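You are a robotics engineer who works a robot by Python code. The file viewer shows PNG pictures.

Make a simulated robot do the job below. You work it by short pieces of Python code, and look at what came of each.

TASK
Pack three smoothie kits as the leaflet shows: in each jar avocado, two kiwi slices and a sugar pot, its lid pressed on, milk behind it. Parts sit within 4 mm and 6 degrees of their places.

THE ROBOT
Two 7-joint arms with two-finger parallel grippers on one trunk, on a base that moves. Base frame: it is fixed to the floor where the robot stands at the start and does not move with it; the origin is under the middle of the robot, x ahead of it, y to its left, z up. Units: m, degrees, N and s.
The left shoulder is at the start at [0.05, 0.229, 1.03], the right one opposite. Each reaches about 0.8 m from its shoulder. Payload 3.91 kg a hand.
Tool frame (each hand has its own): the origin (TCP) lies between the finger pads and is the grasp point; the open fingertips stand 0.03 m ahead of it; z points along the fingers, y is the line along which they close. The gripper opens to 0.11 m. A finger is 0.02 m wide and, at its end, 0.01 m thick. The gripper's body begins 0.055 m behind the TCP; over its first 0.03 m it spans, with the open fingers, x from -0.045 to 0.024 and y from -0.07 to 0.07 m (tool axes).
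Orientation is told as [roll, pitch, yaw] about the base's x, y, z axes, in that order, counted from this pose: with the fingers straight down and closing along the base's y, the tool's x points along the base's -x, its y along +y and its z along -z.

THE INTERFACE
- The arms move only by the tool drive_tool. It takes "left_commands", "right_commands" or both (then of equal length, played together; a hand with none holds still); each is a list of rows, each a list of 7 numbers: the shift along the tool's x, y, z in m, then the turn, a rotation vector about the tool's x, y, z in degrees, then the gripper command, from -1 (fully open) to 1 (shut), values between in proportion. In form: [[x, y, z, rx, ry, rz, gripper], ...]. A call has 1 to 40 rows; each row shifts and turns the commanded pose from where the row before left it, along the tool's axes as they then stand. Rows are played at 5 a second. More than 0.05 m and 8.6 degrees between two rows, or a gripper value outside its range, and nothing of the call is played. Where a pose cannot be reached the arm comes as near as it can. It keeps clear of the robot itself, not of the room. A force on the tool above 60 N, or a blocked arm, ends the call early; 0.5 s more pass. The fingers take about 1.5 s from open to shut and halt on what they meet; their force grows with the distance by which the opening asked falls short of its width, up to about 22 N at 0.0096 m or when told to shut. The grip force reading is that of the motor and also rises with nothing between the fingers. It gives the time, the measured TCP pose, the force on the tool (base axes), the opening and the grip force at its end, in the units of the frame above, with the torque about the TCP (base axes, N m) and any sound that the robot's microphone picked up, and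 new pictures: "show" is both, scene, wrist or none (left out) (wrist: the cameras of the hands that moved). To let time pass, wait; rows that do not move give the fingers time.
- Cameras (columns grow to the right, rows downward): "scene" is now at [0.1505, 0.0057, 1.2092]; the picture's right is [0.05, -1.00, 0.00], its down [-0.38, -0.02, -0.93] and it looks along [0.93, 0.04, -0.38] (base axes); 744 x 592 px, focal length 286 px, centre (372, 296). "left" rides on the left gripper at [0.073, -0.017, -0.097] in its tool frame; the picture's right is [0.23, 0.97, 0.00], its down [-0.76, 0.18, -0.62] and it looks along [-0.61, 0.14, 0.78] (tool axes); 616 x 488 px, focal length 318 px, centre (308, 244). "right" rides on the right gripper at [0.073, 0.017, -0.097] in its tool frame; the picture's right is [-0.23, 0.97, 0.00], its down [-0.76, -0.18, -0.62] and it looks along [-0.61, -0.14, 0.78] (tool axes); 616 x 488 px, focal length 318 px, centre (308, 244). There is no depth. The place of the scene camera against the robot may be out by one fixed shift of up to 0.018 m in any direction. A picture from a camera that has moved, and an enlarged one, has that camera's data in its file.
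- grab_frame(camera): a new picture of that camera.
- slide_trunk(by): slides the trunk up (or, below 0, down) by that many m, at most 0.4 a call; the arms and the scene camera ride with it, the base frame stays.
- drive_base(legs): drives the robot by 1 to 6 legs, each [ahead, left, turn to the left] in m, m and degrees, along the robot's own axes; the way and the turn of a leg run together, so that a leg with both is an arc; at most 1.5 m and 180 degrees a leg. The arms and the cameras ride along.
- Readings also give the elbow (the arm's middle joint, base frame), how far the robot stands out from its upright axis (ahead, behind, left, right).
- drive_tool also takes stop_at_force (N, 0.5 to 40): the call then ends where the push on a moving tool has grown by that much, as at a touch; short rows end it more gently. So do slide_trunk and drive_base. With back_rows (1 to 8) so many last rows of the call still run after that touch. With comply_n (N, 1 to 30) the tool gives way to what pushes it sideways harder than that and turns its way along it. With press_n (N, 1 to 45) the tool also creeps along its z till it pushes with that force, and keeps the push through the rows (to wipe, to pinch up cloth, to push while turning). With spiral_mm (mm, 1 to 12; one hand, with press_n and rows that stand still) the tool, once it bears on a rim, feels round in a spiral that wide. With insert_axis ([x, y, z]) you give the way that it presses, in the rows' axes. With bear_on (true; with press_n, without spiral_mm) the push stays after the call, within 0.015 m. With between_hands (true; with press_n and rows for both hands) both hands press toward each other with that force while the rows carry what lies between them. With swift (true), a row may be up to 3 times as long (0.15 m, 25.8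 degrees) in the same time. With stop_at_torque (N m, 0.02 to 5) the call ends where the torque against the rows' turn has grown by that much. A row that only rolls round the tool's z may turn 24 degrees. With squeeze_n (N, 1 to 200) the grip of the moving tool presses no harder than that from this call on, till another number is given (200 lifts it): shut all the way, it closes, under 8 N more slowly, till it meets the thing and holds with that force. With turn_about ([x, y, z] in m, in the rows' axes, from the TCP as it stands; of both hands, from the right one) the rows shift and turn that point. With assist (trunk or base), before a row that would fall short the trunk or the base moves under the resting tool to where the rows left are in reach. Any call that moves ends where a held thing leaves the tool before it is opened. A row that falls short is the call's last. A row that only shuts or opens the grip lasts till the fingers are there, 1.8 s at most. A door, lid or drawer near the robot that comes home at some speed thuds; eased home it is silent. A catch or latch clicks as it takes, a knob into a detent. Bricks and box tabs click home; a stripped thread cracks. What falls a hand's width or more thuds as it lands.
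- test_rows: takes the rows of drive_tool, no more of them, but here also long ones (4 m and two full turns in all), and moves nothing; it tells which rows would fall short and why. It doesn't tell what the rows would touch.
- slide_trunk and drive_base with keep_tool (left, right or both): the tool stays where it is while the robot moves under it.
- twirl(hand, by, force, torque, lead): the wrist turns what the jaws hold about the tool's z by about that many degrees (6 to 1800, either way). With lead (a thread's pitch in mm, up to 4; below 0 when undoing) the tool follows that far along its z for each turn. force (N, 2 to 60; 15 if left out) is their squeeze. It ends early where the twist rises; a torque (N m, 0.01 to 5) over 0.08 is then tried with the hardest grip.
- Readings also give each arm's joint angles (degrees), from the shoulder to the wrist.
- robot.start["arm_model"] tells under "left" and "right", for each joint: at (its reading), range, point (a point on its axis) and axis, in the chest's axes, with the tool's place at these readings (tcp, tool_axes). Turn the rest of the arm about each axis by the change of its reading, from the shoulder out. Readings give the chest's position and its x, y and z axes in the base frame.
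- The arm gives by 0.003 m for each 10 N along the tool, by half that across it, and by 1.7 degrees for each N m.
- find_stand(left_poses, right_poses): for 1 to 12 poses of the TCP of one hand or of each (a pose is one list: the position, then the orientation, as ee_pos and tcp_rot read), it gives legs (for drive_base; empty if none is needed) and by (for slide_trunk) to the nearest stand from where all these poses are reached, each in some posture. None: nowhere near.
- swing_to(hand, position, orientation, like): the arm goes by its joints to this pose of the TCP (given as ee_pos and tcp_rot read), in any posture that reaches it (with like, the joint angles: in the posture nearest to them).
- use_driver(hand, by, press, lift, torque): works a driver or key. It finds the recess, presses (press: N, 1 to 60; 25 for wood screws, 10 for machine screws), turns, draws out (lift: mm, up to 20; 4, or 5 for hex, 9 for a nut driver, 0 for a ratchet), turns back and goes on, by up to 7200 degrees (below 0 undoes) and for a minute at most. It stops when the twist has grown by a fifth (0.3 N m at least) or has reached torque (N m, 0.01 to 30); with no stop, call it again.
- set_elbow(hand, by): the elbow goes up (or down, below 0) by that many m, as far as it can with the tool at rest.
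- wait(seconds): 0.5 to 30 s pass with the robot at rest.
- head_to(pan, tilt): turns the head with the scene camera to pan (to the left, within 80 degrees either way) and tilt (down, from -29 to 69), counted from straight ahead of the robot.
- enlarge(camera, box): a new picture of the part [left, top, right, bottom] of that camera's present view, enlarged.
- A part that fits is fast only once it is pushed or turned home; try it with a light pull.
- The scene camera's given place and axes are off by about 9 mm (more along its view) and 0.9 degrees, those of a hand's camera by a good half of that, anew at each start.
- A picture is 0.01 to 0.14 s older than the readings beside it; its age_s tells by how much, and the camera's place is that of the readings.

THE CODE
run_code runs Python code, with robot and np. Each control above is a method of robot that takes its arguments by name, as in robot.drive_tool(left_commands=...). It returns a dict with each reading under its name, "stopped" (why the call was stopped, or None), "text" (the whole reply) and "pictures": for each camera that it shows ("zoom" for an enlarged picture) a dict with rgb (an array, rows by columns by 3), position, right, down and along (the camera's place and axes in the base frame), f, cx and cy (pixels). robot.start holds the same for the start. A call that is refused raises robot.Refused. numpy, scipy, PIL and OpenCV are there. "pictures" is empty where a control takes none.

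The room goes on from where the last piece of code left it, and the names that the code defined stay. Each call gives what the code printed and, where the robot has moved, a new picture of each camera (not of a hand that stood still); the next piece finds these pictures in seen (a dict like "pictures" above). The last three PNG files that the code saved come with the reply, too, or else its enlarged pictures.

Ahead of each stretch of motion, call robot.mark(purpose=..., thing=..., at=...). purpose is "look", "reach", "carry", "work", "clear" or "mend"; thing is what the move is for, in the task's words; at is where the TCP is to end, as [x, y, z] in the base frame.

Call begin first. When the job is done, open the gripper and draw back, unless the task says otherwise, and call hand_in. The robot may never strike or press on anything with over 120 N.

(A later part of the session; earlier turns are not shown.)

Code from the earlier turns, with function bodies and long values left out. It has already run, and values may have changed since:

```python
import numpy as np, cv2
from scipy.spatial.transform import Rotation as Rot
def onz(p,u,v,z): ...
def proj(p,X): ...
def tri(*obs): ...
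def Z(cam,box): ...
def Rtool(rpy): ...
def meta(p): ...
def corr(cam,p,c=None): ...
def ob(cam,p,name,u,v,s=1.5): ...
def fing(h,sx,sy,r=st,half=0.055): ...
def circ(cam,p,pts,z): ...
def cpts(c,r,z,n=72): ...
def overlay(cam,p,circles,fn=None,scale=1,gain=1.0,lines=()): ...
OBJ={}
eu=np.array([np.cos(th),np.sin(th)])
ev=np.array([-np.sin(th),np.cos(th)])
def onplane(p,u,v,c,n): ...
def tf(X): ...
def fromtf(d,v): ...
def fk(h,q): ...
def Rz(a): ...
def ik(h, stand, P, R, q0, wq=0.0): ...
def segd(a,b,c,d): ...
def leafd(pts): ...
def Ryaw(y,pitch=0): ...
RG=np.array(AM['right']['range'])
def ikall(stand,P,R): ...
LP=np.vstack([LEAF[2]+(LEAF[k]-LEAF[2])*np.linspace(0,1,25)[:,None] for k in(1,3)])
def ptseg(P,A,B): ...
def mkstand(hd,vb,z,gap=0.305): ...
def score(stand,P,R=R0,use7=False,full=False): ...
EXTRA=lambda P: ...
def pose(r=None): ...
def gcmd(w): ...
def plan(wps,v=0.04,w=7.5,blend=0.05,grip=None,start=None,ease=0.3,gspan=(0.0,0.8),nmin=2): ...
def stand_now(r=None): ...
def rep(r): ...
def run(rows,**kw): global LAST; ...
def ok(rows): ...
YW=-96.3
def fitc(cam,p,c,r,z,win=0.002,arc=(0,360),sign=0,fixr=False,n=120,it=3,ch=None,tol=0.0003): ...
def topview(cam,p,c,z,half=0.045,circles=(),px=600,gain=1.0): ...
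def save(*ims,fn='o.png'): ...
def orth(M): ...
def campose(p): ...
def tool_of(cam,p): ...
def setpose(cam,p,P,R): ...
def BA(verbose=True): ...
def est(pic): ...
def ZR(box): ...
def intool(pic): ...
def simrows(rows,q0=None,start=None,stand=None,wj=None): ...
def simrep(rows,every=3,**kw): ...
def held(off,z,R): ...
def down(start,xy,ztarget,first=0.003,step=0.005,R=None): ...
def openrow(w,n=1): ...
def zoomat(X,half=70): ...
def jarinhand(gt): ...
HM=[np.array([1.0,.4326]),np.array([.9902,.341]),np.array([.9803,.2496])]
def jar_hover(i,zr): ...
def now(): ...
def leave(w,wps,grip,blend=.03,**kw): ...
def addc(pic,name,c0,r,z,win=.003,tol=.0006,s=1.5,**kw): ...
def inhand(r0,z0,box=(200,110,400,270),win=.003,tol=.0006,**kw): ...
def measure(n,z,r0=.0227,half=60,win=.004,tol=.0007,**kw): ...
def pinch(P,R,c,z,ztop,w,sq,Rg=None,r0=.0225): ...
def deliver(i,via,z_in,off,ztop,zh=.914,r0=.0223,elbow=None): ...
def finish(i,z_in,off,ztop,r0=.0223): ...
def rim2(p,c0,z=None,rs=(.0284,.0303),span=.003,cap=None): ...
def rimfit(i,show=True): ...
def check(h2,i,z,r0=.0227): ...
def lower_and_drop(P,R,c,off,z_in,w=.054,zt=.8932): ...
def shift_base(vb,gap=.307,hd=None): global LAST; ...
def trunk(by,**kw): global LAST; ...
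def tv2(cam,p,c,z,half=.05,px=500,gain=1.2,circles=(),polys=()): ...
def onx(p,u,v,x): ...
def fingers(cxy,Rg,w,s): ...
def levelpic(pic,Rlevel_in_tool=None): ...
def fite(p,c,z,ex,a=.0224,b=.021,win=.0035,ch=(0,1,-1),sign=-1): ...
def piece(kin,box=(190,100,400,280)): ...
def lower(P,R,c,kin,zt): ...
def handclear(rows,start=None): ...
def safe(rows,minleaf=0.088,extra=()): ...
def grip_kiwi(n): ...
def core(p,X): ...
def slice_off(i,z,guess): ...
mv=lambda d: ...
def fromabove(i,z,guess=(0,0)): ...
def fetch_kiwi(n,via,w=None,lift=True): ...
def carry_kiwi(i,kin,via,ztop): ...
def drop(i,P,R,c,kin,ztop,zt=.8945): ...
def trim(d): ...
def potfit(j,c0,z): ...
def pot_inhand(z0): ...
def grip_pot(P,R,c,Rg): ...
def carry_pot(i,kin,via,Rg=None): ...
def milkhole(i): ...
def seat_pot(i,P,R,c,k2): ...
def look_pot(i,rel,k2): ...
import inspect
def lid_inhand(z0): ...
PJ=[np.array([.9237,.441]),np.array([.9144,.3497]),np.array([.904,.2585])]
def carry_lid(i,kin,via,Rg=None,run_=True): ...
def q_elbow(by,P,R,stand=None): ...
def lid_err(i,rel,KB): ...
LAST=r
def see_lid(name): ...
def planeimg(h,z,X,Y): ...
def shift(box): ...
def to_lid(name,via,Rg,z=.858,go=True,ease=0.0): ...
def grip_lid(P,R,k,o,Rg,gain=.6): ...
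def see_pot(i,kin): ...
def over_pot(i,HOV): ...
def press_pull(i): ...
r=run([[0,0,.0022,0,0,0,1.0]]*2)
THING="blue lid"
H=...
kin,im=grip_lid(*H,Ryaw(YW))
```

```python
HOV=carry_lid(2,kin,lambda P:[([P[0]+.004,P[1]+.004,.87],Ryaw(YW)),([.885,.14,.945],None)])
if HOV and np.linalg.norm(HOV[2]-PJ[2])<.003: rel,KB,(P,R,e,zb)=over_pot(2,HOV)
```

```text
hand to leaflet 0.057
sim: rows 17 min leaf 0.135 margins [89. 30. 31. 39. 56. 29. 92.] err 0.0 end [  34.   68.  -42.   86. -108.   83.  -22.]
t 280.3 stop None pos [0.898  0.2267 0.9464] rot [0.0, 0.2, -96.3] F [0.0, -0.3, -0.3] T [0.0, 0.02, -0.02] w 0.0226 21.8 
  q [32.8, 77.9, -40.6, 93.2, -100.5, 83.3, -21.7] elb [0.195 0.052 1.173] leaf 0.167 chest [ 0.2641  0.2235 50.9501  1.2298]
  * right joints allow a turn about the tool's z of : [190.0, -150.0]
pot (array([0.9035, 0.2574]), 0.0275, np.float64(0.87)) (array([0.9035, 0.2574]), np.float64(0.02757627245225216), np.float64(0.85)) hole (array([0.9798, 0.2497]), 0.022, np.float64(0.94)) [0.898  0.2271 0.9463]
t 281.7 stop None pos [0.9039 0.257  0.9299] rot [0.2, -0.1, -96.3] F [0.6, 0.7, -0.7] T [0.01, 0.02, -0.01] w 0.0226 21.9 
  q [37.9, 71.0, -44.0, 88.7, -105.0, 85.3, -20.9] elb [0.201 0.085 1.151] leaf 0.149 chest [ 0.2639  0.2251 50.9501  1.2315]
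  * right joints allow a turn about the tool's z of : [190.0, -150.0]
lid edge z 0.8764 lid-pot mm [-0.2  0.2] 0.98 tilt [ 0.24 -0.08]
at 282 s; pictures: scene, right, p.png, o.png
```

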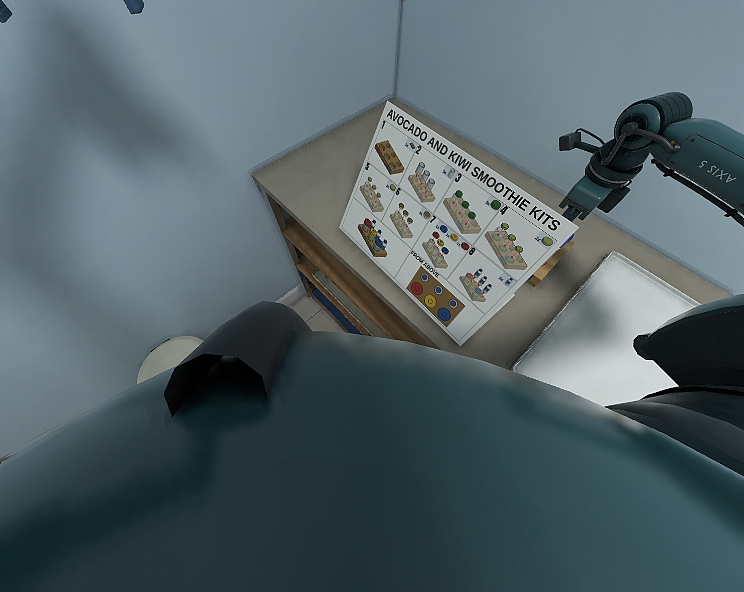

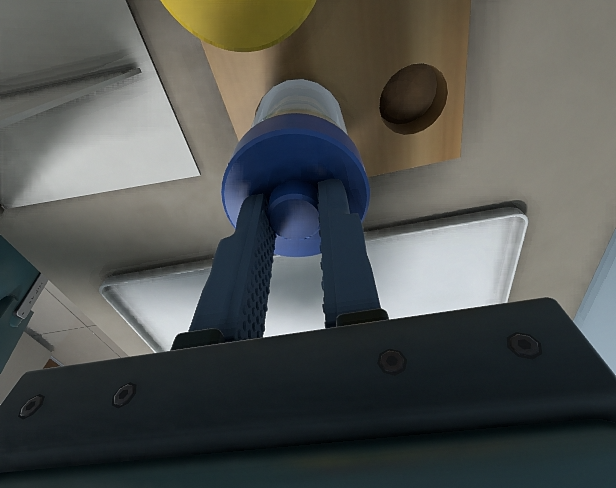

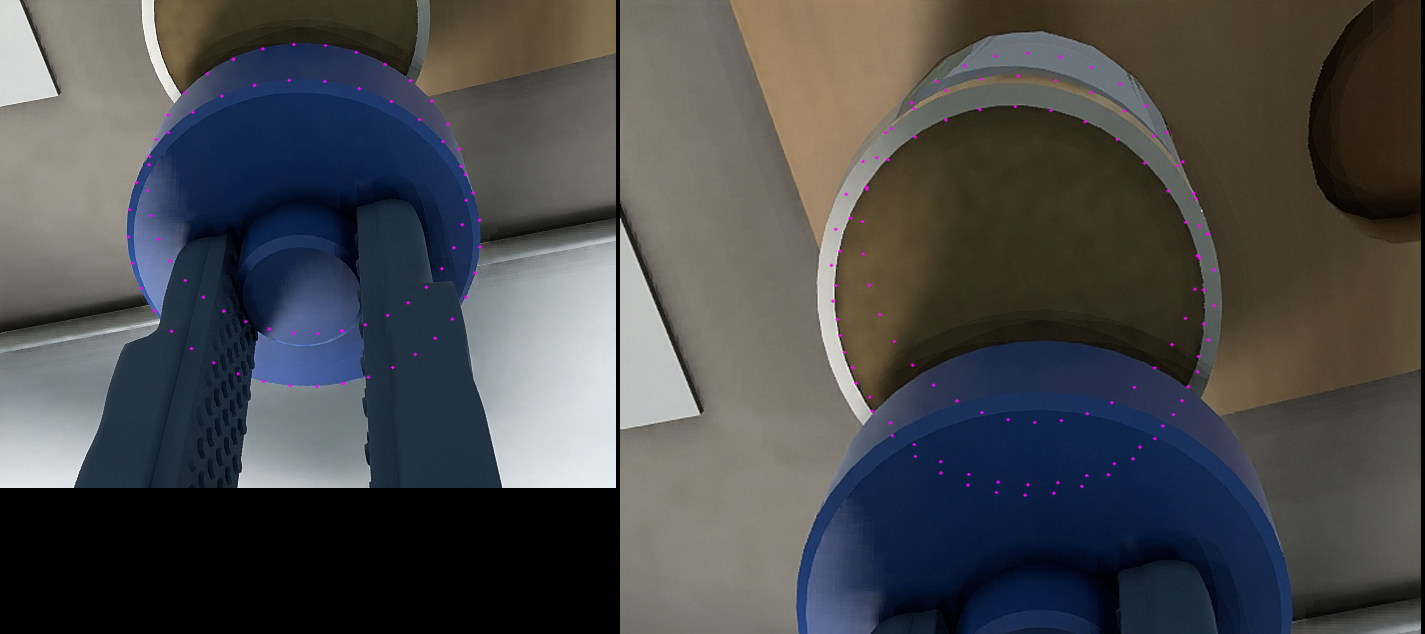

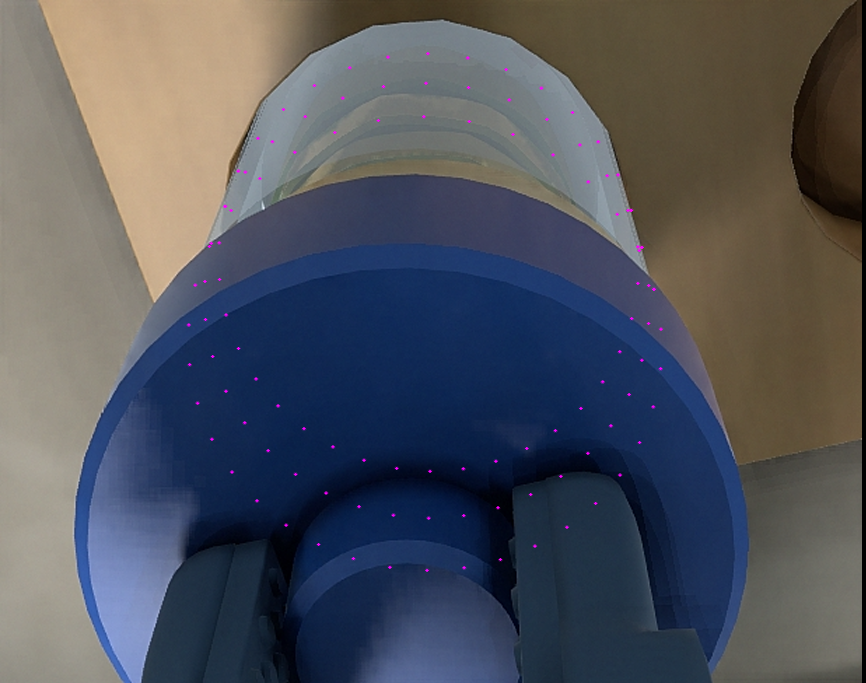

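```python
r=run(down((P,R),P[:2]-e+[0,.0003],.900,first=.002,step=.004),stop_at_force=4);snap='snap' in r['text']
P,R,e,zb=lid_err(2,rel,KB)
if snap and zb<.8555: dz=press_pull(2)
```

```text
t 283.9 stop stopped in row 8 (right hand): the force on the tool changed by as much as was asked; the commanded pose now lies on the row's line, as far along as the tool got pos [0.904  0.2574 0.9067] rot [0.2, 0.0, -96.3] F [-0.5, 0.9, 0.3] T [0.02, 0.09, 0.01] w 0.0226 22.3 
  q [36.4, 69.5, -45.0, 86.5, -106.2, 82.4, -21.7] elb [0.196 0.086 1.14 ] leaf 0.137 chest [ 0.2638  0.2252 50.9501  1.2314]
  * right joints allow a turn about the tool's z of : [220.0, -150.0]
  * heard : snap
  * stopped in row 8 (right hand) : the force on the tool changed by as much as was asked; the commanded pose now lies on the row's line, as far along as the tool got
lid edge z 0.8535 lid-pot mm [0.6 1.1] 1.0 tilt [0.21 0.04]
t 285.2 stop None pos [0.9045 0.2579 0.9063] rot [0.3, 0.0, -96.3] F [-2.0, -2.0, 20.7] T [-0.13, 0.23, 0.0] w 0.0227 22.2 
  q [36.4, 69.1, -45.0, 85.8, -106.4, 82.4, -22.1] elb [0.198 0.087 1.141] leaf 0.137 chest [ 0.2619  0.2256 50.9501  1.231 ]
  * left_mean force : [-0.14, 0.21, -0.08]
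  * right_mean force : [-2.09, -1.46, 15.62]
  * right joints allow a turn about the tool's z of : [220.0, -150.0]
t 286.5 stop None pos [0.9044 0.2579 0.9099] rot [0.2, -0.1, -96.3] F [-1.0, 1.0, -1.9] T [0.0, 0.01, 0.03] w 0.0225 22.0 
  q [36.6, 69.6, -44.9, 86.7, -106.2, 82.8, -21.6] elb [0.198 0.084 1.143] leaf 0.139 chest [ 0.2649  0.2246 50.9501  1.2313]
  * left_mean force : [0.1, -0.52, -0.1]
  * right_mean force : [0.26, -0.13, -1.89]
  * right joints allow a turn about the tool's z of : [220.0, -150.0]
pressed z 0.9064 rise mm 3.2
at 287 s; pictures: scene, right, o.png
```

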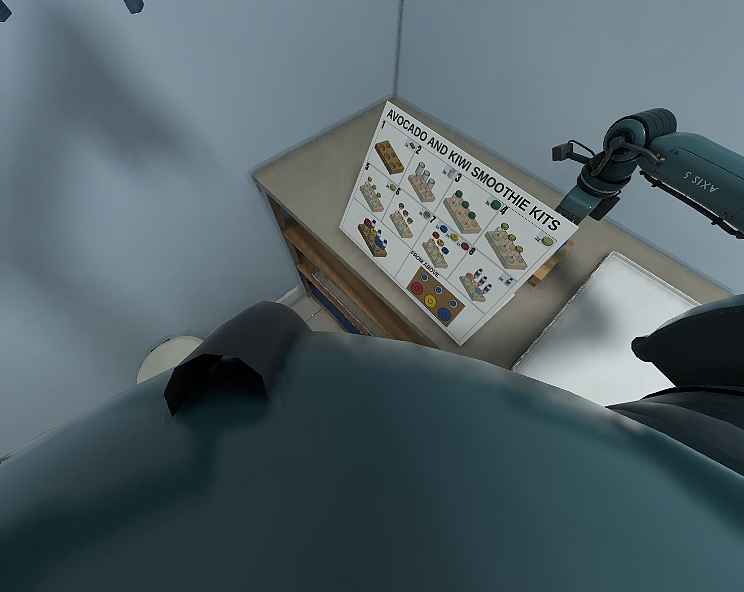

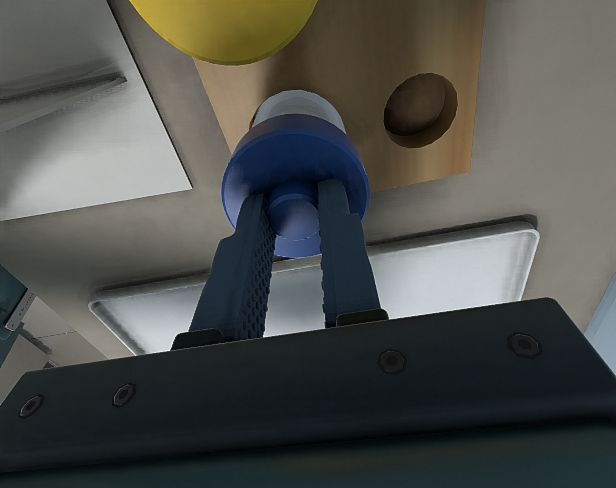

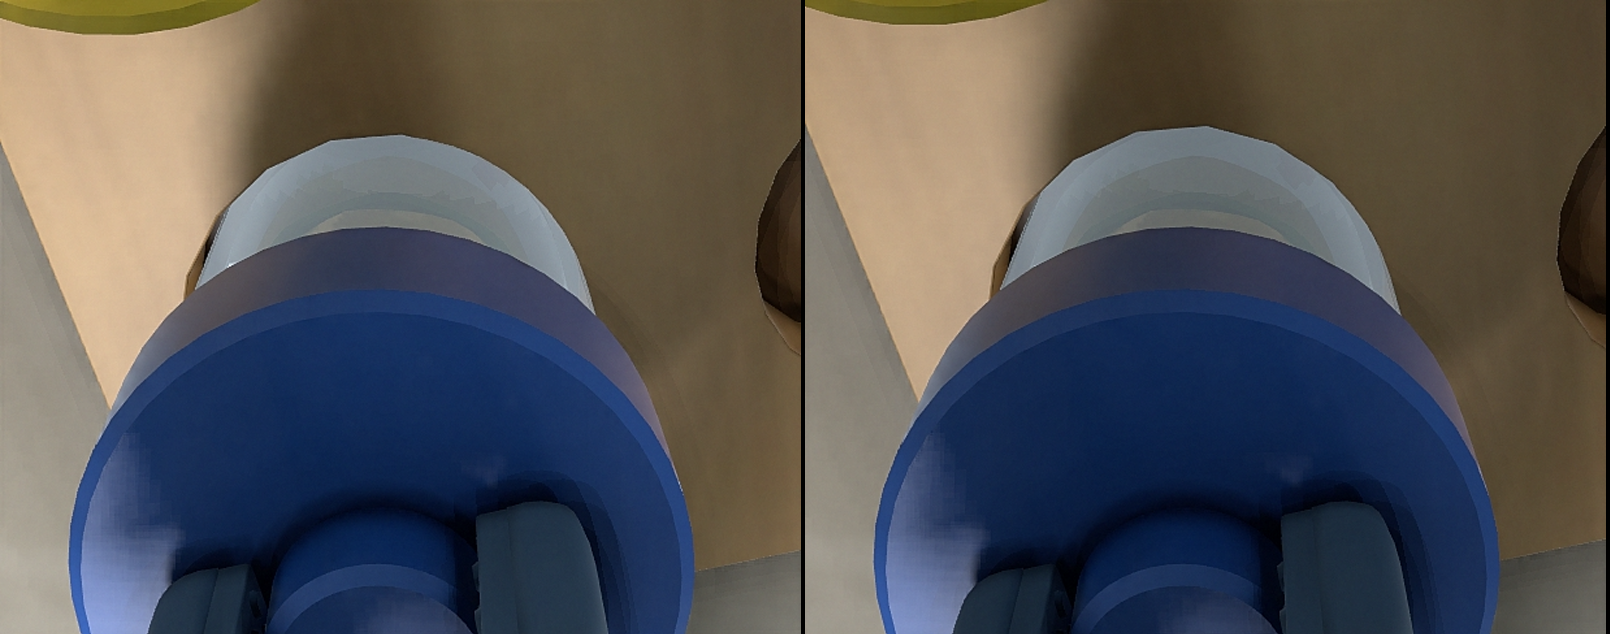

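```python
r=run([[0,0,.003,0,0,0,1.0]]*2)
from PIL import Image
a=Z("scene",[452,255,522,320])['rgb'];b=Z("scene",[400,250,480,335])['rgb'];c=Z("scene",[345,205,405,265])['rgb']
save(Image.fromarray(a),Image.fromarray(b),Image.fromarray(c)) if False else None
W=sum(x.shape[1] for x in (a,b,c));H_=max(x.shape[0] for x in (a,b,c));M=np.zeros((H_,W,3),np.uint8);x0=0
for x in (a,b,c): M[:x.shape[0],x0:x0+x.shape[1]]=x;x0+=x.shape[1]
Image.fromarray(M).save('l.png')
import os;print(os.getcwd(),sorted(os.listdir('.'))[:60])
```

```text
t 287.2 stop None pos [0.9067 0.2579 0.9065] rot [0.1, 0.3, -96.2] F [-2.3, -0.2, 7.4] T [-0.03, 0.16, 0.0] w 0.0226 22.6 
  q [36.4, 69.3, -45.0, 86.2, -106.3, 82.3, -21.9] elb [0.201 0.09  1.141] leaf 0.139 chest [ 0.2637  0.225  50.9501  1.2305]
  * right joints allow a turn about the tool's z of : [220.0, -150.0]
/workdir/runs/start0 ['.link', '.mark', '.new', '.shown', 'f.png', 'l.png', 'now.json', 'o.png', 'o2.png', 'o3.png', 'p.png', 'pics', 'printed.txt']
at 287 s; pictures: scene
```

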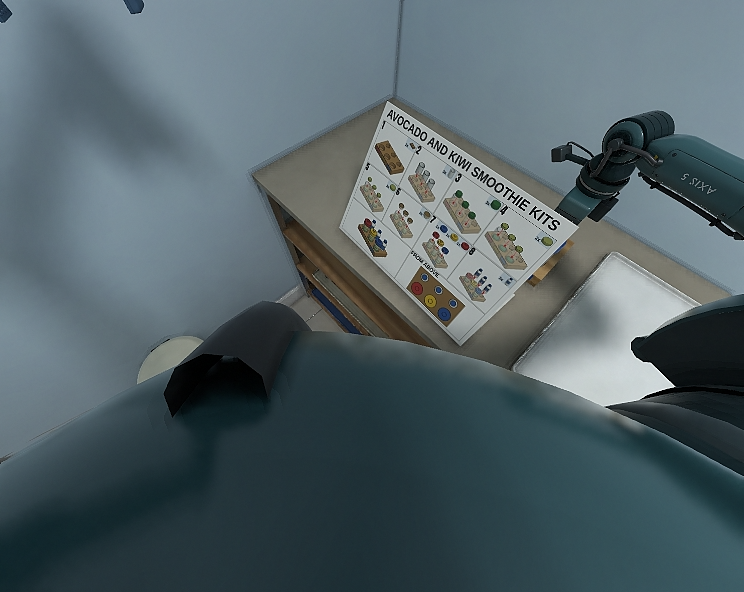

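View /workdir/runs/start0/l.png

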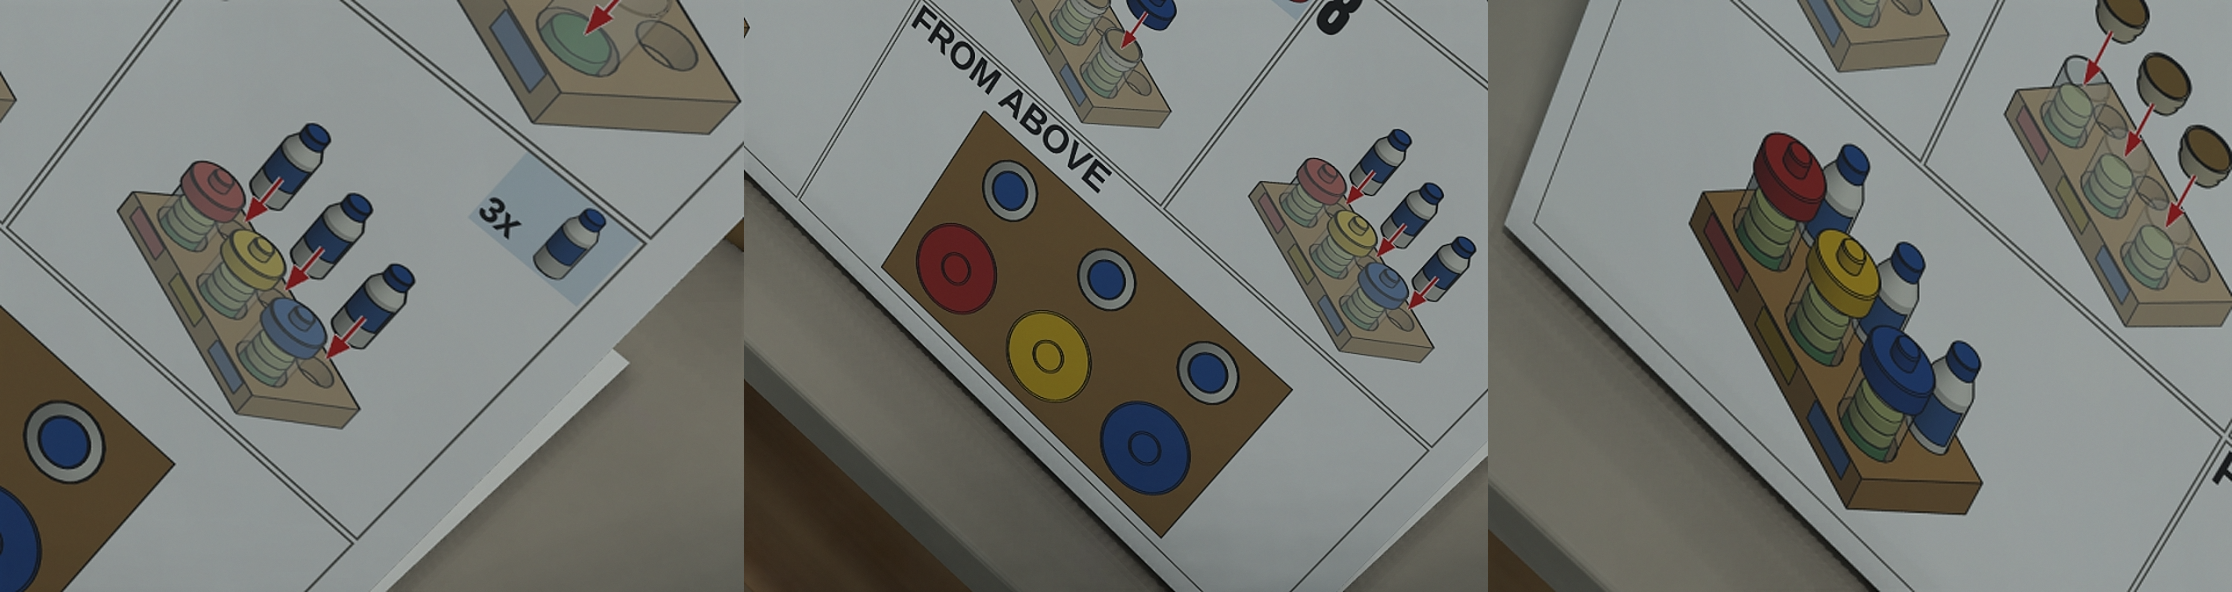

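```python
fs=sorted(os.listdir('pics'));print(len(fs),fs[:12],fs[-30:])
im=Image.open('pics/'+fs[-1]);print(im.size,im.info)
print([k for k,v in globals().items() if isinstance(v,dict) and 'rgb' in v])
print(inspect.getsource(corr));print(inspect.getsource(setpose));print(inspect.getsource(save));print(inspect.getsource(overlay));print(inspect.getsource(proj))
```

```text
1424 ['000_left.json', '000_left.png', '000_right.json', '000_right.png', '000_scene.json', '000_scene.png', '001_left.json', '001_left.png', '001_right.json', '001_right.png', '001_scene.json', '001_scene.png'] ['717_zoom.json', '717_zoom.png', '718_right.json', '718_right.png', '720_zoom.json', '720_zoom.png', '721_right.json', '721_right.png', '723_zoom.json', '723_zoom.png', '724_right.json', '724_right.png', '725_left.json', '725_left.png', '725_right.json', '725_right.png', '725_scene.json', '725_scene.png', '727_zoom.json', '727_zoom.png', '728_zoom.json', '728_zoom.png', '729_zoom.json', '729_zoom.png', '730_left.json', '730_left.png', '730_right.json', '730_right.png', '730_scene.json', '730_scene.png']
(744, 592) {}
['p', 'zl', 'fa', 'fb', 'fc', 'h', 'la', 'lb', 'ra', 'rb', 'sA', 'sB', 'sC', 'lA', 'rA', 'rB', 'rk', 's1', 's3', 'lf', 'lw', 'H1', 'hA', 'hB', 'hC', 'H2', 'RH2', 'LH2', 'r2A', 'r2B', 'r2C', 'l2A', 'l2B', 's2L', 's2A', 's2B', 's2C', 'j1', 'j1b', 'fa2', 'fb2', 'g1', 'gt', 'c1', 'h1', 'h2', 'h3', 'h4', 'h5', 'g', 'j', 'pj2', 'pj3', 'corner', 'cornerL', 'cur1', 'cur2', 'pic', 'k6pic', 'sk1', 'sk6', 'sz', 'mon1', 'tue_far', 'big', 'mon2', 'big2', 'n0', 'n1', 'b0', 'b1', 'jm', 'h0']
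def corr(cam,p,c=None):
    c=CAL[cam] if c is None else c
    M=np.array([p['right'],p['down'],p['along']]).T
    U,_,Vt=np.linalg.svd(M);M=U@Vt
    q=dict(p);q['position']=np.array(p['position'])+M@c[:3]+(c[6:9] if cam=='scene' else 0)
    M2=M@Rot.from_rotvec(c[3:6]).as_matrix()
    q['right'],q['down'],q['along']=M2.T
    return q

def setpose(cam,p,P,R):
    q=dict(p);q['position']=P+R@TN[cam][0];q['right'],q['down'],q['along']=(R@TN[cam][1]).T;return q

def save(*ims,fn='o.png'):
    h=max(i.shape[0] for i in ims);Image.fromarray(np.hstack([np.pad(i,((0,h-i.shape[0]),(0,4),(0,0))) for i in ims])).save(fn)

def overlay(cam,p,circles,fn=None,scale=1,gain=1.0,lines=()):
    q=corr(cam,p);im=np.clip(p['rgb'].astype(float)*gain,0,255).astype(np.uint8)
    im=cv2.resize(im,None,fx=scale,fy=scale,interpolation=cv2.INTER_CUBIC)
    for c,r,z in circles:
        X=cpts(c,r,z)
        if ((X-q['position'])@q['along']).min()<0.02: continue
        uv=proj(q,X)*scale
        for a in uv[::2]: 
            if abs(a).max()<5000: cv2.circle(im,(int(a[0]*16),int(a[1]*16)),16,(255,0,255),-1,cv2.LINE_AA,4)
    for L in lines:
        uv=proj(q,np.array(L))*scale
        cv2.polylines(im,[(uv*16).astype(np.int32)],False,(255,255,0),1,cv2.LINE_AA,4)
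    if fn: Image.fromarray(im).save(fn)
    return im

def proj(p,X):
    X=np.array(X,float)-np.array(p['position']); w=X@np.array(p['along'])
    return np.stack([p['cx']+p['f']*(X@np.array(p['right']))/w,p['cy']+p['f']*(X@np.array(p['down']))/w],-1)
at 287 s; pictures: none, as the robot has not moved
```

```python
import json
print(open('pics/730_right.json').read()[:600]);print(open('pics/729_zoom.json').read()[:600])
PICS=[]
for f in fs:
    if f.endswith('.json'):
        d=json.load(open('pics/'+f));d['name']=f[:-5];PICS.append(d)
print(len(PICS),PICS[0].keys())
```

```text
{"position": [0.9294, 0.328, 1.0018], "right": [0.9432, -0.3322, 0.0014], "down": [-0.2613, -0.739, 0.6209], "along": [-0.2053, -0.586, -0.7838], "f": 318.5, "cx": 308.0, "cy": 244.0, "age_s": 0.081}
{"position": [0.3414, 0.2995, 1.3377], "right": [0.6551, -0.7555, 0.0005], "down": [-0.6664, -0.5782, -0.4707], "along": [0.3559, 0.3081, -0.8823], "f": 2820.8, "cx": 342.4, "cy": 897.9, "age_s": 0.078}
712 dict_keys(['position', 'right', 'down', 'along', 'f', 'cx', 'cy', 'age_s', 'name'])
at 287 s; pictures: none, as the robot has not moved
```

```python
def camof(d):
    if 'scene' in d['name']: return 'scene'
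    if 'left' in d['name']: return 'left'
    if 'right' in d['name']: return 'right'
    return 'scene' if abs(d['cx']*0+1) and Image.open('pics/'+d['name']+'.png').size[0]==744 else ('right' if d['position'][1]<.6 and d['position'][2]<1.12 else 'left')
AZ=np.arange(-180,180,1.0)
def unwrap(cam,p,c,z0,r=.0205,H=(0,.085)):
    q=corr(cam,p);hs=np.arange(H[1],H[0],-.0006);t=np.radians(AZ)
    X=np.stack(np.broadcast_arrays(c[0]+r*np.cos(t)[None],c[1]+r*np.sin(t)[None],z0+hs[:,None]),-1)
    uv=proj(q,X)-.5;T=cv2.remap(p['rgb'],uv[...,0].astype(np.float32),uv[...,1].astype(np.float32),cv2.INTER_LINEAR)
    v=q['position']-X;fr=(v[...,0]*np.cos(t)+v[...,1]*np.sin(t))/np.linalg.norm(v[...,:2],axis=-1)
    T=T.copy();T[(fr<.08)|((-v)@q['along']<.02)]=0;return T
out=[]
for n in ('m1','m2','m3'):
    c=OBJ[n][:2];X=np.r_[c,.805];cand=[]
    for d in PICS:
        v=X-np.array(d['position']);w=v@np.array(d['along'])
        if w<.05: continue
        uv=proj(d,X);sz=(744,592) if d['cx']==372 else (616,488)
        if not(10<uv[0]<sz[0]-10 and 10<uv[1]<sz[1]-10): continue
        cam=camof(d)
        if cam!='scene':
            ray=v/np.linalg.norm(v)
            if 'zoom' not in d['name'] and uv[1]>330-.1*(uv[0]-300): continue
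        hz=np.linalg.norm(v[:2])/np.linalg.norm(v)
        cand.append((d['f']/w*hz,d['name'],cam,np.degrees(np.arctan2(-v[1],-v[0])),d))
    cand.sort(key=lambda t:-t[0]);sel=[]
    for t in cand:
        if all(abs((t[3]-s[3]+180)%360-180)>14 for s in sel): sel.append(t)
    sel=sel[:7];print(n,[(round(s[0]),s[1],s[2],round(s[3])) for s in sel]);rows_=[]
    for s in sel:
        p_=dict(s[4]);p_['rgb']=np.array(Image.open('pics/'+s[1]+'.png').convert('RGB'));T=unwrap(s[2],p_,c,.772)
        T=cv2.resize(np.clip(T*1.4,0,255).astype(np.uint8),None,fx=1.6,fy=1)
        for a_ in range(-180,180,30): cv2.line(T,(int((a_+180)*1.6),0),(int((a_+180)*1.6),6),(255,255,0),1);cv2.putText(T,str(a_),(int((a_+180)*1.6),18),0,.33,(255,255,0))
        rows_.append(T)
    out.append(np.vstack(rows_))
save(*out,fn='u.png')
```

```text
m1 [(2478, '168_zoom', 'right', 19), (2465, '146_zoom', 'right', 58), (2290, '022_zoom', 'scene', 158), (1399, '025_zoom', 'left', 175), (1398, '534_right', 'right', -12), (1136, '688_right', 'right', 35), (1065, '098_zoom', 'left', 114)]
m2 [(2261, '168_zoom', 'right', 29), (1565, '087_zoom', 'scene', 156), (1196, '144_zoom', 'right', 66), (1080, '525_right', 'right', 10), (530, '251_scene', 'scene', 132)]
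m3 [(2892, '030_zoom', 'scene', 165), (2788, '266_zoom', 'right', -44), (2266, '167_zoom', 'right', 131), (1209, '497_zoom', 'right', 43), (1035, '274_right', 'right', -61)]
at 287 s; pictures: u.png
```

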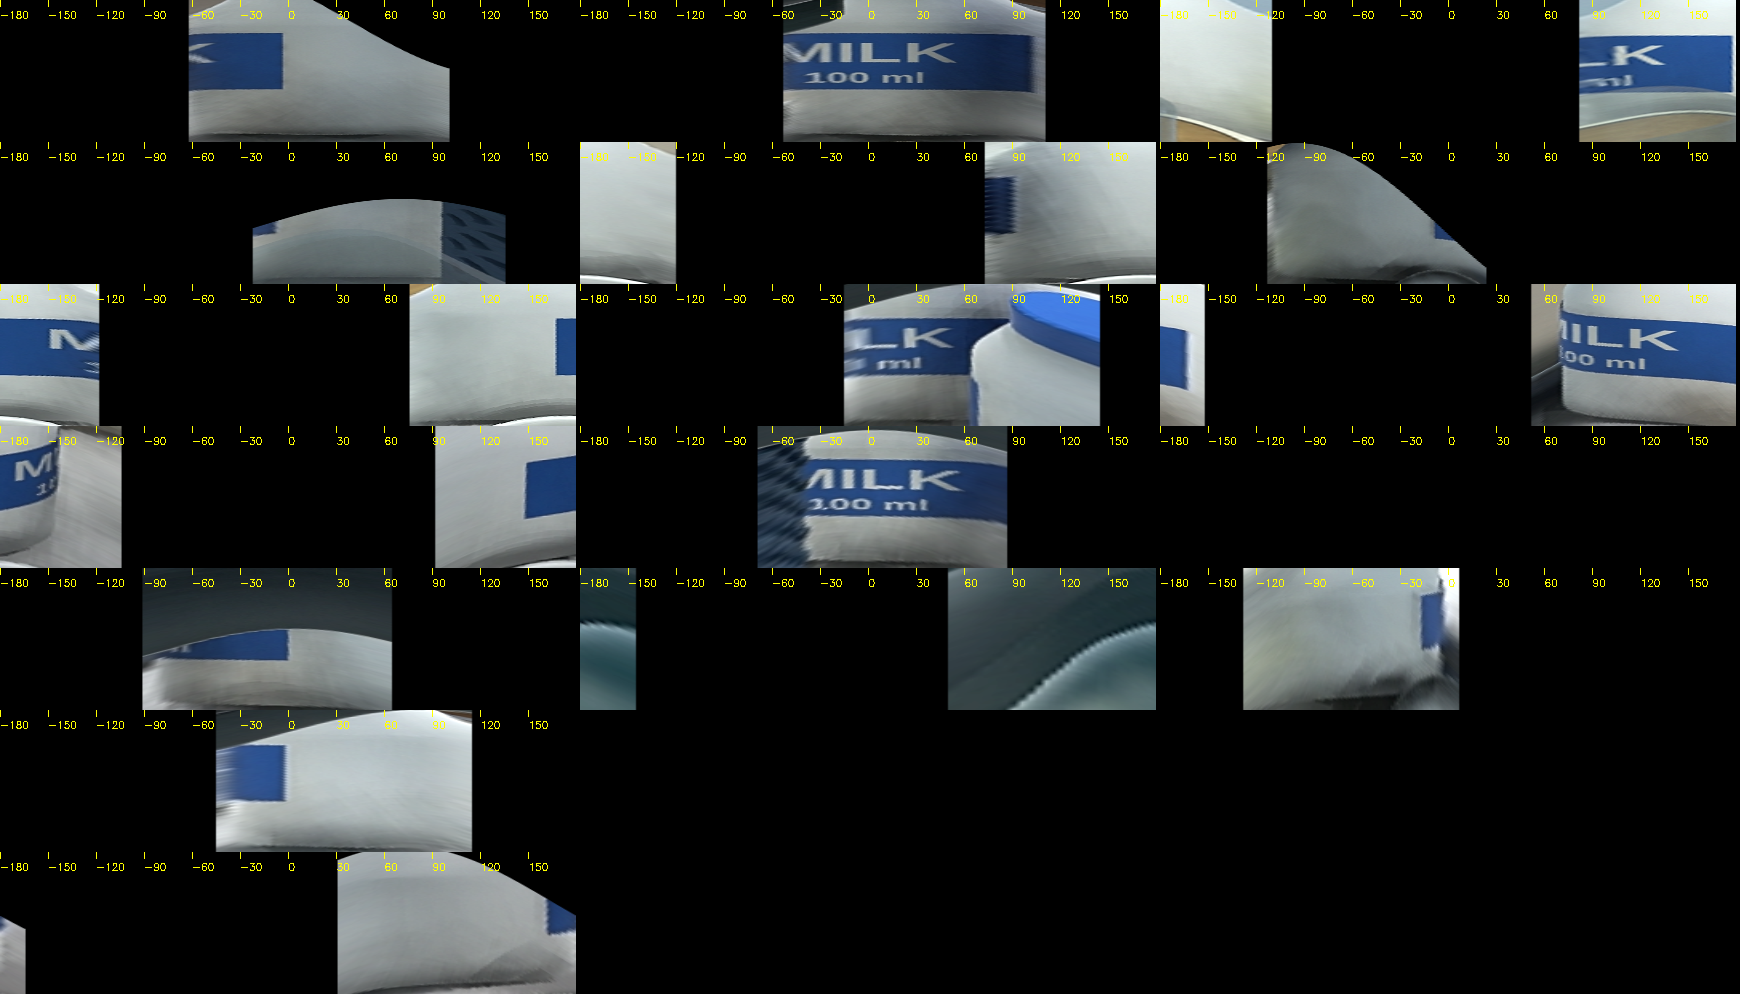

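```python
def getpic(name):
    d=dict(next(x for x in PICS if x['name']==name));d['rgb']=np.array(Image.open('pics/'+name+'.png').convert('RGB'));return d
ims=[]
for nm,cam in (('168_zoom','right'),('022_zoom','scene'),('167_zoom','right')):
    p_=getpic(nm);cs=[]
    for n in ('m1','m2','m3'): cs+=[(OBJ[n][:2],.0138,.872),(OBJ[n][:2],.0138,.860),(OBJ[n][:2],.0205,.772)]
    ims.append(overlay(cam,p_,cs,gain=1.3))
save(*ims,fn='u.png')
T={'m1':[.621,-.1886,.892],'m1h':[.621,-.1886,.925],'m2':[.6164,-.2456,.892],'m2h':[.6164,-.2456,.925],'m3':[1.0059,-.2202,.892],
'M0':[*HM[0],.899],'M0h':[*HM[0],.94],'M1':[*HM[1],.899],'M2':[*HM[2],.899],'M2h':[*HM[2],.94]}
print(' '*22,' '.join(f'{k:>4}' for k in T))
for hd in (57,50):
  for vb in (.10,.15,.253,.30,.34):
    for z in (1.18,1.23,1.27):
        s=mkstand(hd,vb,z,.307)
        print(f'{hd} {vb:.3f} {z:.2f}'.ljust(22),' '.join(f'{score(s,np.array(p),Ryaw(YW)):4.0f}' for p in T.values()))
```

```text
m1  m1h   m2  m2h   m3   M0  M0h   M1   M2  M2h
57 0.100 1.18             4    2    9    3   27  -99  -99  -99   15   20
57 0.100 1.23             9    6   16   12   18  -99  -99  -99  -99   13
57 0.100 1.27            14   10   19   17    1  -99  -99  -99  -99  -99
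57 0.150 1.18             9    3    8    4   16  -99  -99  -99   35   35
57 0.150 1.23            15   12   19   13  -99  -99  -99  -99   29   34
57 0.150 1.27            19   16   14   18  -99  -99  -99  -99   21   29
57 0.253 1.18             9    3    9    5  -99  -99  -99   38   40   36
57 0.253 1.23            15   10    9    9  -99  -99  -99   32   45   41
57 0.253 1.27             8   14    5    8  -99  -99  -99   25   45   45
57 0.300 1.18             8    3    8    6  -99   23   27   40   39   34
57 0.300 1.23             9    9    6    9  -99   14   22   43   47   41
57 0.300 1.27             6    9    4    6  -99  -99   15   37   51   47
57 0.340 1.18             9    6    6    6  -99   37   35   40   40   33
57 0.340 1.23             7    9    5    6  -99   31   36   45   46   41
57 0.340 1.27             4    7    4    5  -99   23   31   45   52   46
50 0.100 1.18             3    1   10    4   22  -99  -99  -99  -99  -99
50 0.100 1.23             8    5   14   11   11  -99  -99  -99  -99  -99
50 0.100 1.27            13    9   19   15  -99  -99  -99  -99  -99  -99
50 0.150 1.18             9    4   11    4   11  -99  -99  -99   18   23
50 0.150 1.23            13   10   20   14  -99  -99  -99  -99    6   17
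50 0.150 1.27            18   14   26   19  -99  -99  -99  -99  -99    6
50 0.253 1.18            10    6   12    7  -99  -99  -99   23   39   36
50 0.253 1.23            19   14   18   14  -99  -99  -99   14   42   40
50 0.253 1.27            23   19   14   19  -99  -99  -99  -99   36   42
50 0.300 1.18            11    8   12    8  -99  -99  -99   38   41   37
50 0.300 1.23            20   15   15   15  -99  -99  -99   32   44   41
50 0.300 1.27            15   19   10   14  -99  -99  -99   25   44   44
50 0.340 1.18            13    8   14   11  -99   21   25   39   40   36
50 0.340 1.23            17   14   12   15  -99   12   20   41   45   41
50 0.340 1.27            11   16    9   11  -99  -99   12   35   48   45
at 287 s; pictures: u.png
```

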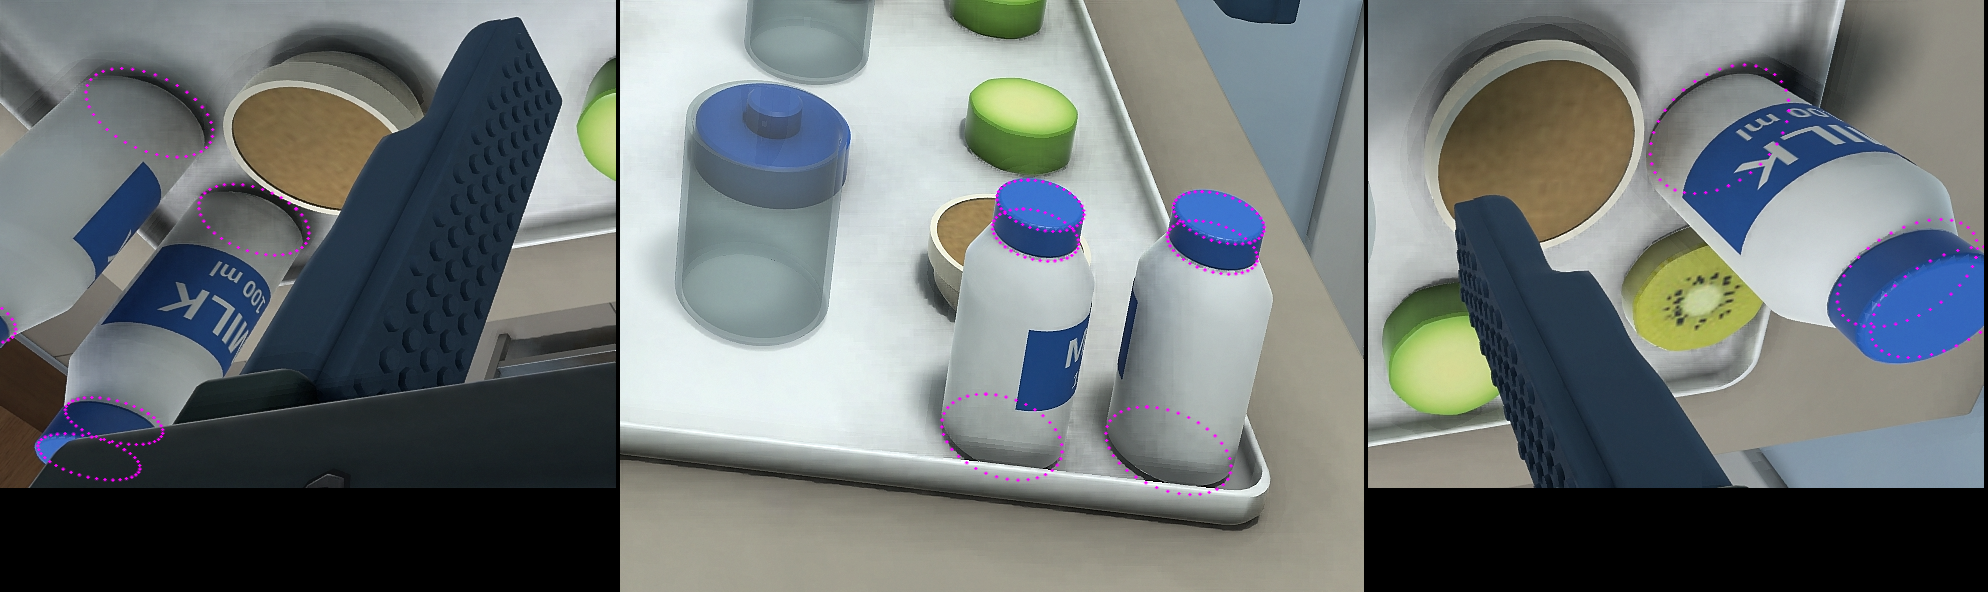

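```python
def Rl(y,lam): return Ryaw(y)@Rot.from_rotvec([0,np.radians(lam),0]).as_matrix()
KC=np.array([0,0,.0262]) # cap centre in tool axes
def tcp_for(xy,zcap,R): return np.r_[xy[:2],zcap]-R@KC
for lam in (12,16,20):
  for yp in (-62,-75):
    Rp=Rl(yp,lam);Rq=Rl(yp-83.8,lam);P,R=now()
    hov=tcp_for(OBJ['m1'],.866+.035,Rp);g=tcp_for(OBJ['m1'],.866,Rp)
    rows=plan([([P[0],P[1],.945],R),([.87,.12,.945],None),(hov+[.03,.03,.004],Rp),(hov,None),(g,None)],blend=.03,start=(P,R))
    o=simrows(rows);print('lam',lam,yp);simrep(rows,every=0)
    fin=tcp_for(HM[0],.873,Rq);beh=np.r_[eu[:2]*.0,0]
    rows2=plan([(g+[0,0,.04],None),([.93,.10,.99],Rl(yp-60,lam)),(fin+[0,-.04,.05],Rq),(fin+[0,0,.035],None),(fin,None)],blend=.03,start=(g,Rp))
    simrep(rows2,every=0,q0=o[-1][0],start=(g,Rp));print('  hand',round(handclear(rows2,start=(g,Rp)),3))
print(eu,ev,tf(np.r_[HM[0],.8]))
```

```text
lam 12 -62
sim: rows 17 min leaf 0.144 margins [88.  0. 16. 27. 58. 30. 31.] err 0.0001 end [  64.  145. -131.  102.  -56.   42. -141.]
sim: rows 23 min leaf 0.204 margins [  0.   0.  17.  32. 108.  71.  31.] err 0.1668 end [-66. 147.  14.  50. -25.  40.   7.]
  hand 0.096
lam 12 -75
sim: rows 17 min leaf 0.144 margins [88.  0. 15. 26. 58. 30. 39.] err 0.0001 end [  63.  145. -132.  102.  -50.   38. -133.]
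sim: rows 23 min leaf 0.2 margins [  0.   0.  16.  30. 114.  71.  39.] err 0.1695 end [-66. 147.  15.  50. -31.  41.  24.]
  hand 0.095
lam 16 -62
sim: rows 17 min leaf 0.144 margins [88.  0. 16. 28. 58. 30. 29.] err 0.0001 end [  68.  145. -131.   98.  -54.   49. -143.]
sim: rows 23 min leaf 0.197 margins [  0.   0.  18.  34. 103.  65.  29.] err 0.1468 end [-66. 147.  13.  54. -28.  33.  10.]
  hand 0.092
lam 16 -75
sim: rows 17 min leaf 0.144 margins [88.  0. 14. 28. 58. 30. 35.] err 0.0001 end [  66.  145. -133.   98.  -47.   44. -137.]
sim: rows 23 min leaf 0.19 margins [  0.   0.  16.  32. 117.  69.  35.] err 0.151 end [-66. 147.  15.  55. -37.  35.  30.]
  hand 0.091
lam 20 -62
sim: rows 17 min leaf 0.144 margins [88.  1. 16. 30. 58. 30. 25.] err 0.0 end [  70.  144. -131.   94.  -51.   54. -147.]
sim: rows 23 min leaf 0.184 margins [ 0.  0. 17. 36. 96. 59. 25.] err 0.1298 end [-66. 147.  13.  59. -33.  27.  14.]
  hand 0.089
lam 20 -75
sim: rows 17 min leaf 0.144 margins [88.  0. 14. 29. 58. 30. 32.] err 0.0001 end [  69.  145. -133.   94.  -45.   50. -140.]
sim: rows 23 min leaf 0.174 margins [  0.   0.  16.  33. 117.  63.  32.] err 0.1355 end [-66. 147.  15.  59. -46.  30.  38.]
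  hand 0.088
[ 0.994  -0.1097] [0.1097 0.994 ] [0.4019 0.5397 0.8   ]
at 287 s; pictures: none, as the robot has not moved
```

```python
def trial(stand,name,i,yp,dy,lam,verbose=0,q0=None,start=None):
    Rp=Rl(yp,lam);Rq=Rl(yp+dy,lam);P,R=start or now()
    hov=tcp_for(OBJ[name],.866+.028,Rp);g=tcp_for(OBJ[name],.866,Rp)
    rows=plan([([P[0],P[1],.94],R),([.88,.13,.94],None),([.76,-.13,.925],Rl(yp,lam*.8)),(hov,Rp),(g,None)],blend=.03,start=(P,R))
    if q0 is None:
        q0=np.array(LAST['right_joint angles']);s0=np.array(stand_now())
        for f in np.linspace(0,1,6)[1:]: q0=ik('right',list(s0+(np.array(stand)-s0)*f),P,R,q0)[0]
    o=simrows(rows,q0=q0,start=(P,R),stand=stand);simrep(rows,every=verbose,q0=q0,start=(P,R),stand=stand)
    fin=tcp_for(HM[i],.873,Rq);b=np.r_[eu,0]*.012
    rows2=plan([(g+[.004,.002,.028],None),([.80,-.11,.925],Rl(yp+dy*.3,lam)),(tcp_for(HM[2]-ev*.09,.912,Rq)+b,Rl(yp+dy*.8,lam)),(tcp_for(HM[i]-ev*.03,.912,Rq)+b,Rq),(fin+[0,0,.03],None),(fin,None)],blend=.03,start=(g,Rp))
    simrep(rows2,every=verbose,q0=o[-1][0],start=(g,Rp),stand=stand);return simrows(rows2,q0=o[-1][0],start=(g,Rp),stand=stand)[-1][0],(fin,Rq)
for hd,vb,z,lam in ((57,.253,1.2315,16),(57,.253,1.2315,24),(57,.253,1.27,24),(50,.34,1.2315,0),(50,.34,1.2315,12),(50,.31,1.2315,16),(45,.34,1.2315,16),(45,.38,1.2315,0)):
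    s=mkstand(hd,vb,z,.307);print('==',hd,vb,z,lam);trial(s,'m1',0,-62 if lam else -96,-83.8,lam)
```

```text
== 57 0.253 1.2315 16
sim: rows 18 min leaf 0.143 margins [87.  4. 15. 37. 58. 31. 25.] err 0.0001 end [  64.  142. -132.   98.  -48.   45. -147.]
sim: rows 23 min leaf 0.069 margins [78.  4. 16. 44. 32. 36. 25.] err 0.0001 end [  55.   37.  -41.   48. -132.   74.   17.]
== 57 0.253 1.2315 24
sim: rows 18 min leaf 0.143 margins [87.  7. 13. 38. 58. 31. 18.] err 0.0001 end [  68.  139. -134.   90.  -41.   55. -154.]
sim: rows 23 min leaf 0.066 margins [77.  7. 14. 50. 29. 43. 19.] err 0.0001 end [  49.   41.  -40.   59. -135.   68.   23.]
== 57 0.253 1.27 24
sim: rows 18 min leaf 0.145 margins [81. 15.  3. 41. 56. 35. 11.] err 0.0001 end [  69.  131. -144.   85.  -30.   49. -161.]
sim: rows 23 min leaf 0.082 margins [80. 15.  5. 52. 32. 50. 11.] err 0.0001 end [  49.   40.  -47.   54. -132.   60.   24.]
== 50 0.34 1.2315 0
sim: rows 18 min leaf 0.137 margins [87. 10. 17. 41. 59. 32. 61.] err 0.0 end [  54.  135. -130.   99.  -52.   27. -111.]
sim: rows 23 min leaf 0.085 margins [62. 11. 19. 21. 26. 18. 61.] err 0.0001 end [  66.   25.  -36.   23. -138.   85.   33.]
== 50 0.34 1.2315 12
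sim: rows 18 min leaf 0.137 margins [87. 12. 16. 43. 59. 32. 16.] err 0.0001 end [  63.  134. -131.   87.  -43.   46. -156.]
sim: rows 23 min leaf 0.068 margins [85. 12. 18. 51. 38. 33. 16.] err 0.0 end [  55.   39.  -46.   53. -126.   77.   14.]
== 50 0.31 1.2315 16
sim: rows 18 min leaf 0.136 margins [88. 13. 17. 41. 56. 29. 17.] err 0.0001 end [  61.  132. -130.   90.  -40.   48. -155.]
sim: rows 23 min leaf 0.067 margins [85. 14. 19. 50. 36. 37. 17.] err 0.0 end [  56.   36.  -47.   52. -128.   73.   16.]
== 45 0.34 1.2315 16
sim: rows 18 min leaf 0.13 margins [88. 20. 21. 45. 54. 26. 13.] err 0.0 end [  56.  125. -126.   85.  -35.   48. -159.]
sim: rows 23 min leaf 0.066 margins [87. 20. 23. 49. 37. 37. 13.] err 0.0001 end [  58.   33.  -50.   51. -127.   73.   14.]
== 45 0.38 1.2315 0
sim: rows 18 min leaf 0.13 margins [87. 15. 20. 45. 58. 30. 54.] err 0.0 end [  53.  130. -127.   93.  -46.   30. -118.]
sim: rows 23 min leaf 0.082 margins [66. 16. 22. 24. 27. 18. 55.] err 0.0001 end [  65.   23.  -37.   26. -137.   86.   32.]
at 287 s; pictures: none, as the robot has not moved
```

```python
import io,contextlib,time
NOWP=now()
def evalrows(rows,q0,start,stand):
    o=simrows(rows,q0=q0,start=start,stand=stand);Q=np.array([x[0] for x in o]);m=np.minimum(Q-RG[:,0],RG[:,1]-Q).min(0)
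    ld=min(min(ptseg(LP,p[3][None],p[5][None])[0],ptseg(LP,p[3][None],p[1][None])[0]) for _,_,p in o)
    return Q[-1],m,ld,max(x[1] for x in o),Q[:,3].min()
def trial2(stand,name,i,yp,dy,lam,q0=None,start=None):
    Rp=Rl(yp,lam);Rq=Rl(yp+dy,lam);P,R=start or NOWP
    hov=tcp_for(OBJ[name],.866+.028,Rp);g=tcp_for(OBJ[name],.866,Rp)
    rows=plan([([P[0],P[1],.94],R),([.88,.13,.94],None),([.76,-.13,.925],Rl(yp,lam*.8)),(hov,Rp),(g,None)],blend=.03,start=(P,R))
    if q0 is None:
        q0=np.array(LAST['right_joint angles']);s0=np.array(stand_now())
        for f in np.linspace(0,1,4)[1:]: q0=ik('right',list(s0+(np.array(stand)-s0)*f),P,R,q0)[0]
    q1,m1_,l1,e1,_=evalrows(rows,q0,(P,R),stand)
    fin=tcp_for(HM[i],.873,Rq);b=np.r_[eu,0]*.012
    rows2=plan([(g+[.004,.002,.028],None),([.80,-.11,.925],Rl(yp+dy*.3,lam)),(tcp_for(HM[2]-ev*.09,.912,Rq)+b,Rl(yp+dy*.8,lam)),(tcp_for(HM[i]-ev*.03,.912,Rq)+b,Rq),(fin+[0,0,.03],None),(fin,None)],blend=.03,start=(g,Rp))
    q2,m2_,l2,e2,q4=evalrows(rows2,q1,(g,Rp),stand)
    return np.minimum(m1_,m2_),min(l1,l2),max(e1,e2),q4,q2,(fin,Rq)
t0=time.time();res=[]
for hd in (57,52,47):
  for vb in (.253,.30,.34,.38):
    for z in (1.2315,1.27):
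      for lam in (0,8,16):
        s=mkstand(hd,vb,z,.307)
        if score(s,tcp_for(HM[0],.873,Rl(-150,lam)),Rl(-150,lam))<12: continue
        m,l,e,q4,q,_=trial2(s,'m1',0,-75 if lam else -110,-83.8,lam)
        res.append((round(min(m[1],m[2],(l-.072)*700,q4-12,m[6])-e*1000,1),hd,vb,z,lam,m.round(0),round(l,3),round(q4)))
for x in sorted(res,key=lambda t:-t[0])[:12]: print(x)
print(time.time()-t0)
```

```text
(np.float64(11.4), 47, 0.34, 1.27, 8, array([71., 21., 12., 29., 31., 32., 23.]), np.float64(0.094), 31)
(np.float64(10.2), 52, 0.253, 1.27, 16, array([57., 17., 10., 24., 21., 30., 28.]), np.float64(0.089), 26)
(np.float64(8.9), 52, 0.3, 1.27, 8, array([65., 15.,  9., 25., 28., 31., 30.]), np.float64(0.098), 27)
(np.float64(7.4), 47, 0.3, 1.27, 16, array([69., 23., 12., 33., 25., 30., 19.]), np.float64(0.083), 35)
(np.float64(6.5), 47, 0.38, 1.27, 8, array([76., 22.,  7., 43., 35., 33., 16.]), np.float64(0.087), 45)
(np.float64(5.9), 52, 0.34, 1.27, 8, array([71., 14.,  6., 42., 33., 32., 23.]), np.float64(0.087), 44)
(np.float64(4.9), 57, 0.3, 1.27, 8, array([66.,  7.,  5., 39., 31., 32., 30.]), np.float64(0.088), 41)
(np.float64(3.4), 57, 0.34, 1.27, 8, array([72.,  6.,  3., 44., 37., 33., 23.]), np.float64(0.087), 52)
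(np.float64(3.1), 52, 0.38, 1.27, 0, array([56., 15.,  3., 35., 32., 24., 56.]), np.float64(0.091), 37)
(np.float64(2.6), 52, 0.38, 1.27, 8, array([77., 14.,  3., 47., 39., 34., 16.]), np.float64(0.088), 54)
(np.float64(2.6), 47, 0.34, 1.27, 16, array([74., 24.,  7., 46., 29., 33., 13.]), np.float64(0.076), 49)
(np.float64(2.0), 57, 0.253, 1.2315, 8, array([63.,  2., 15., 26., 25., 25., 44.]), np.float64(0.081), 28)
8.190953493118286
at 287 s; pictures: none, as the robot has not moved
```

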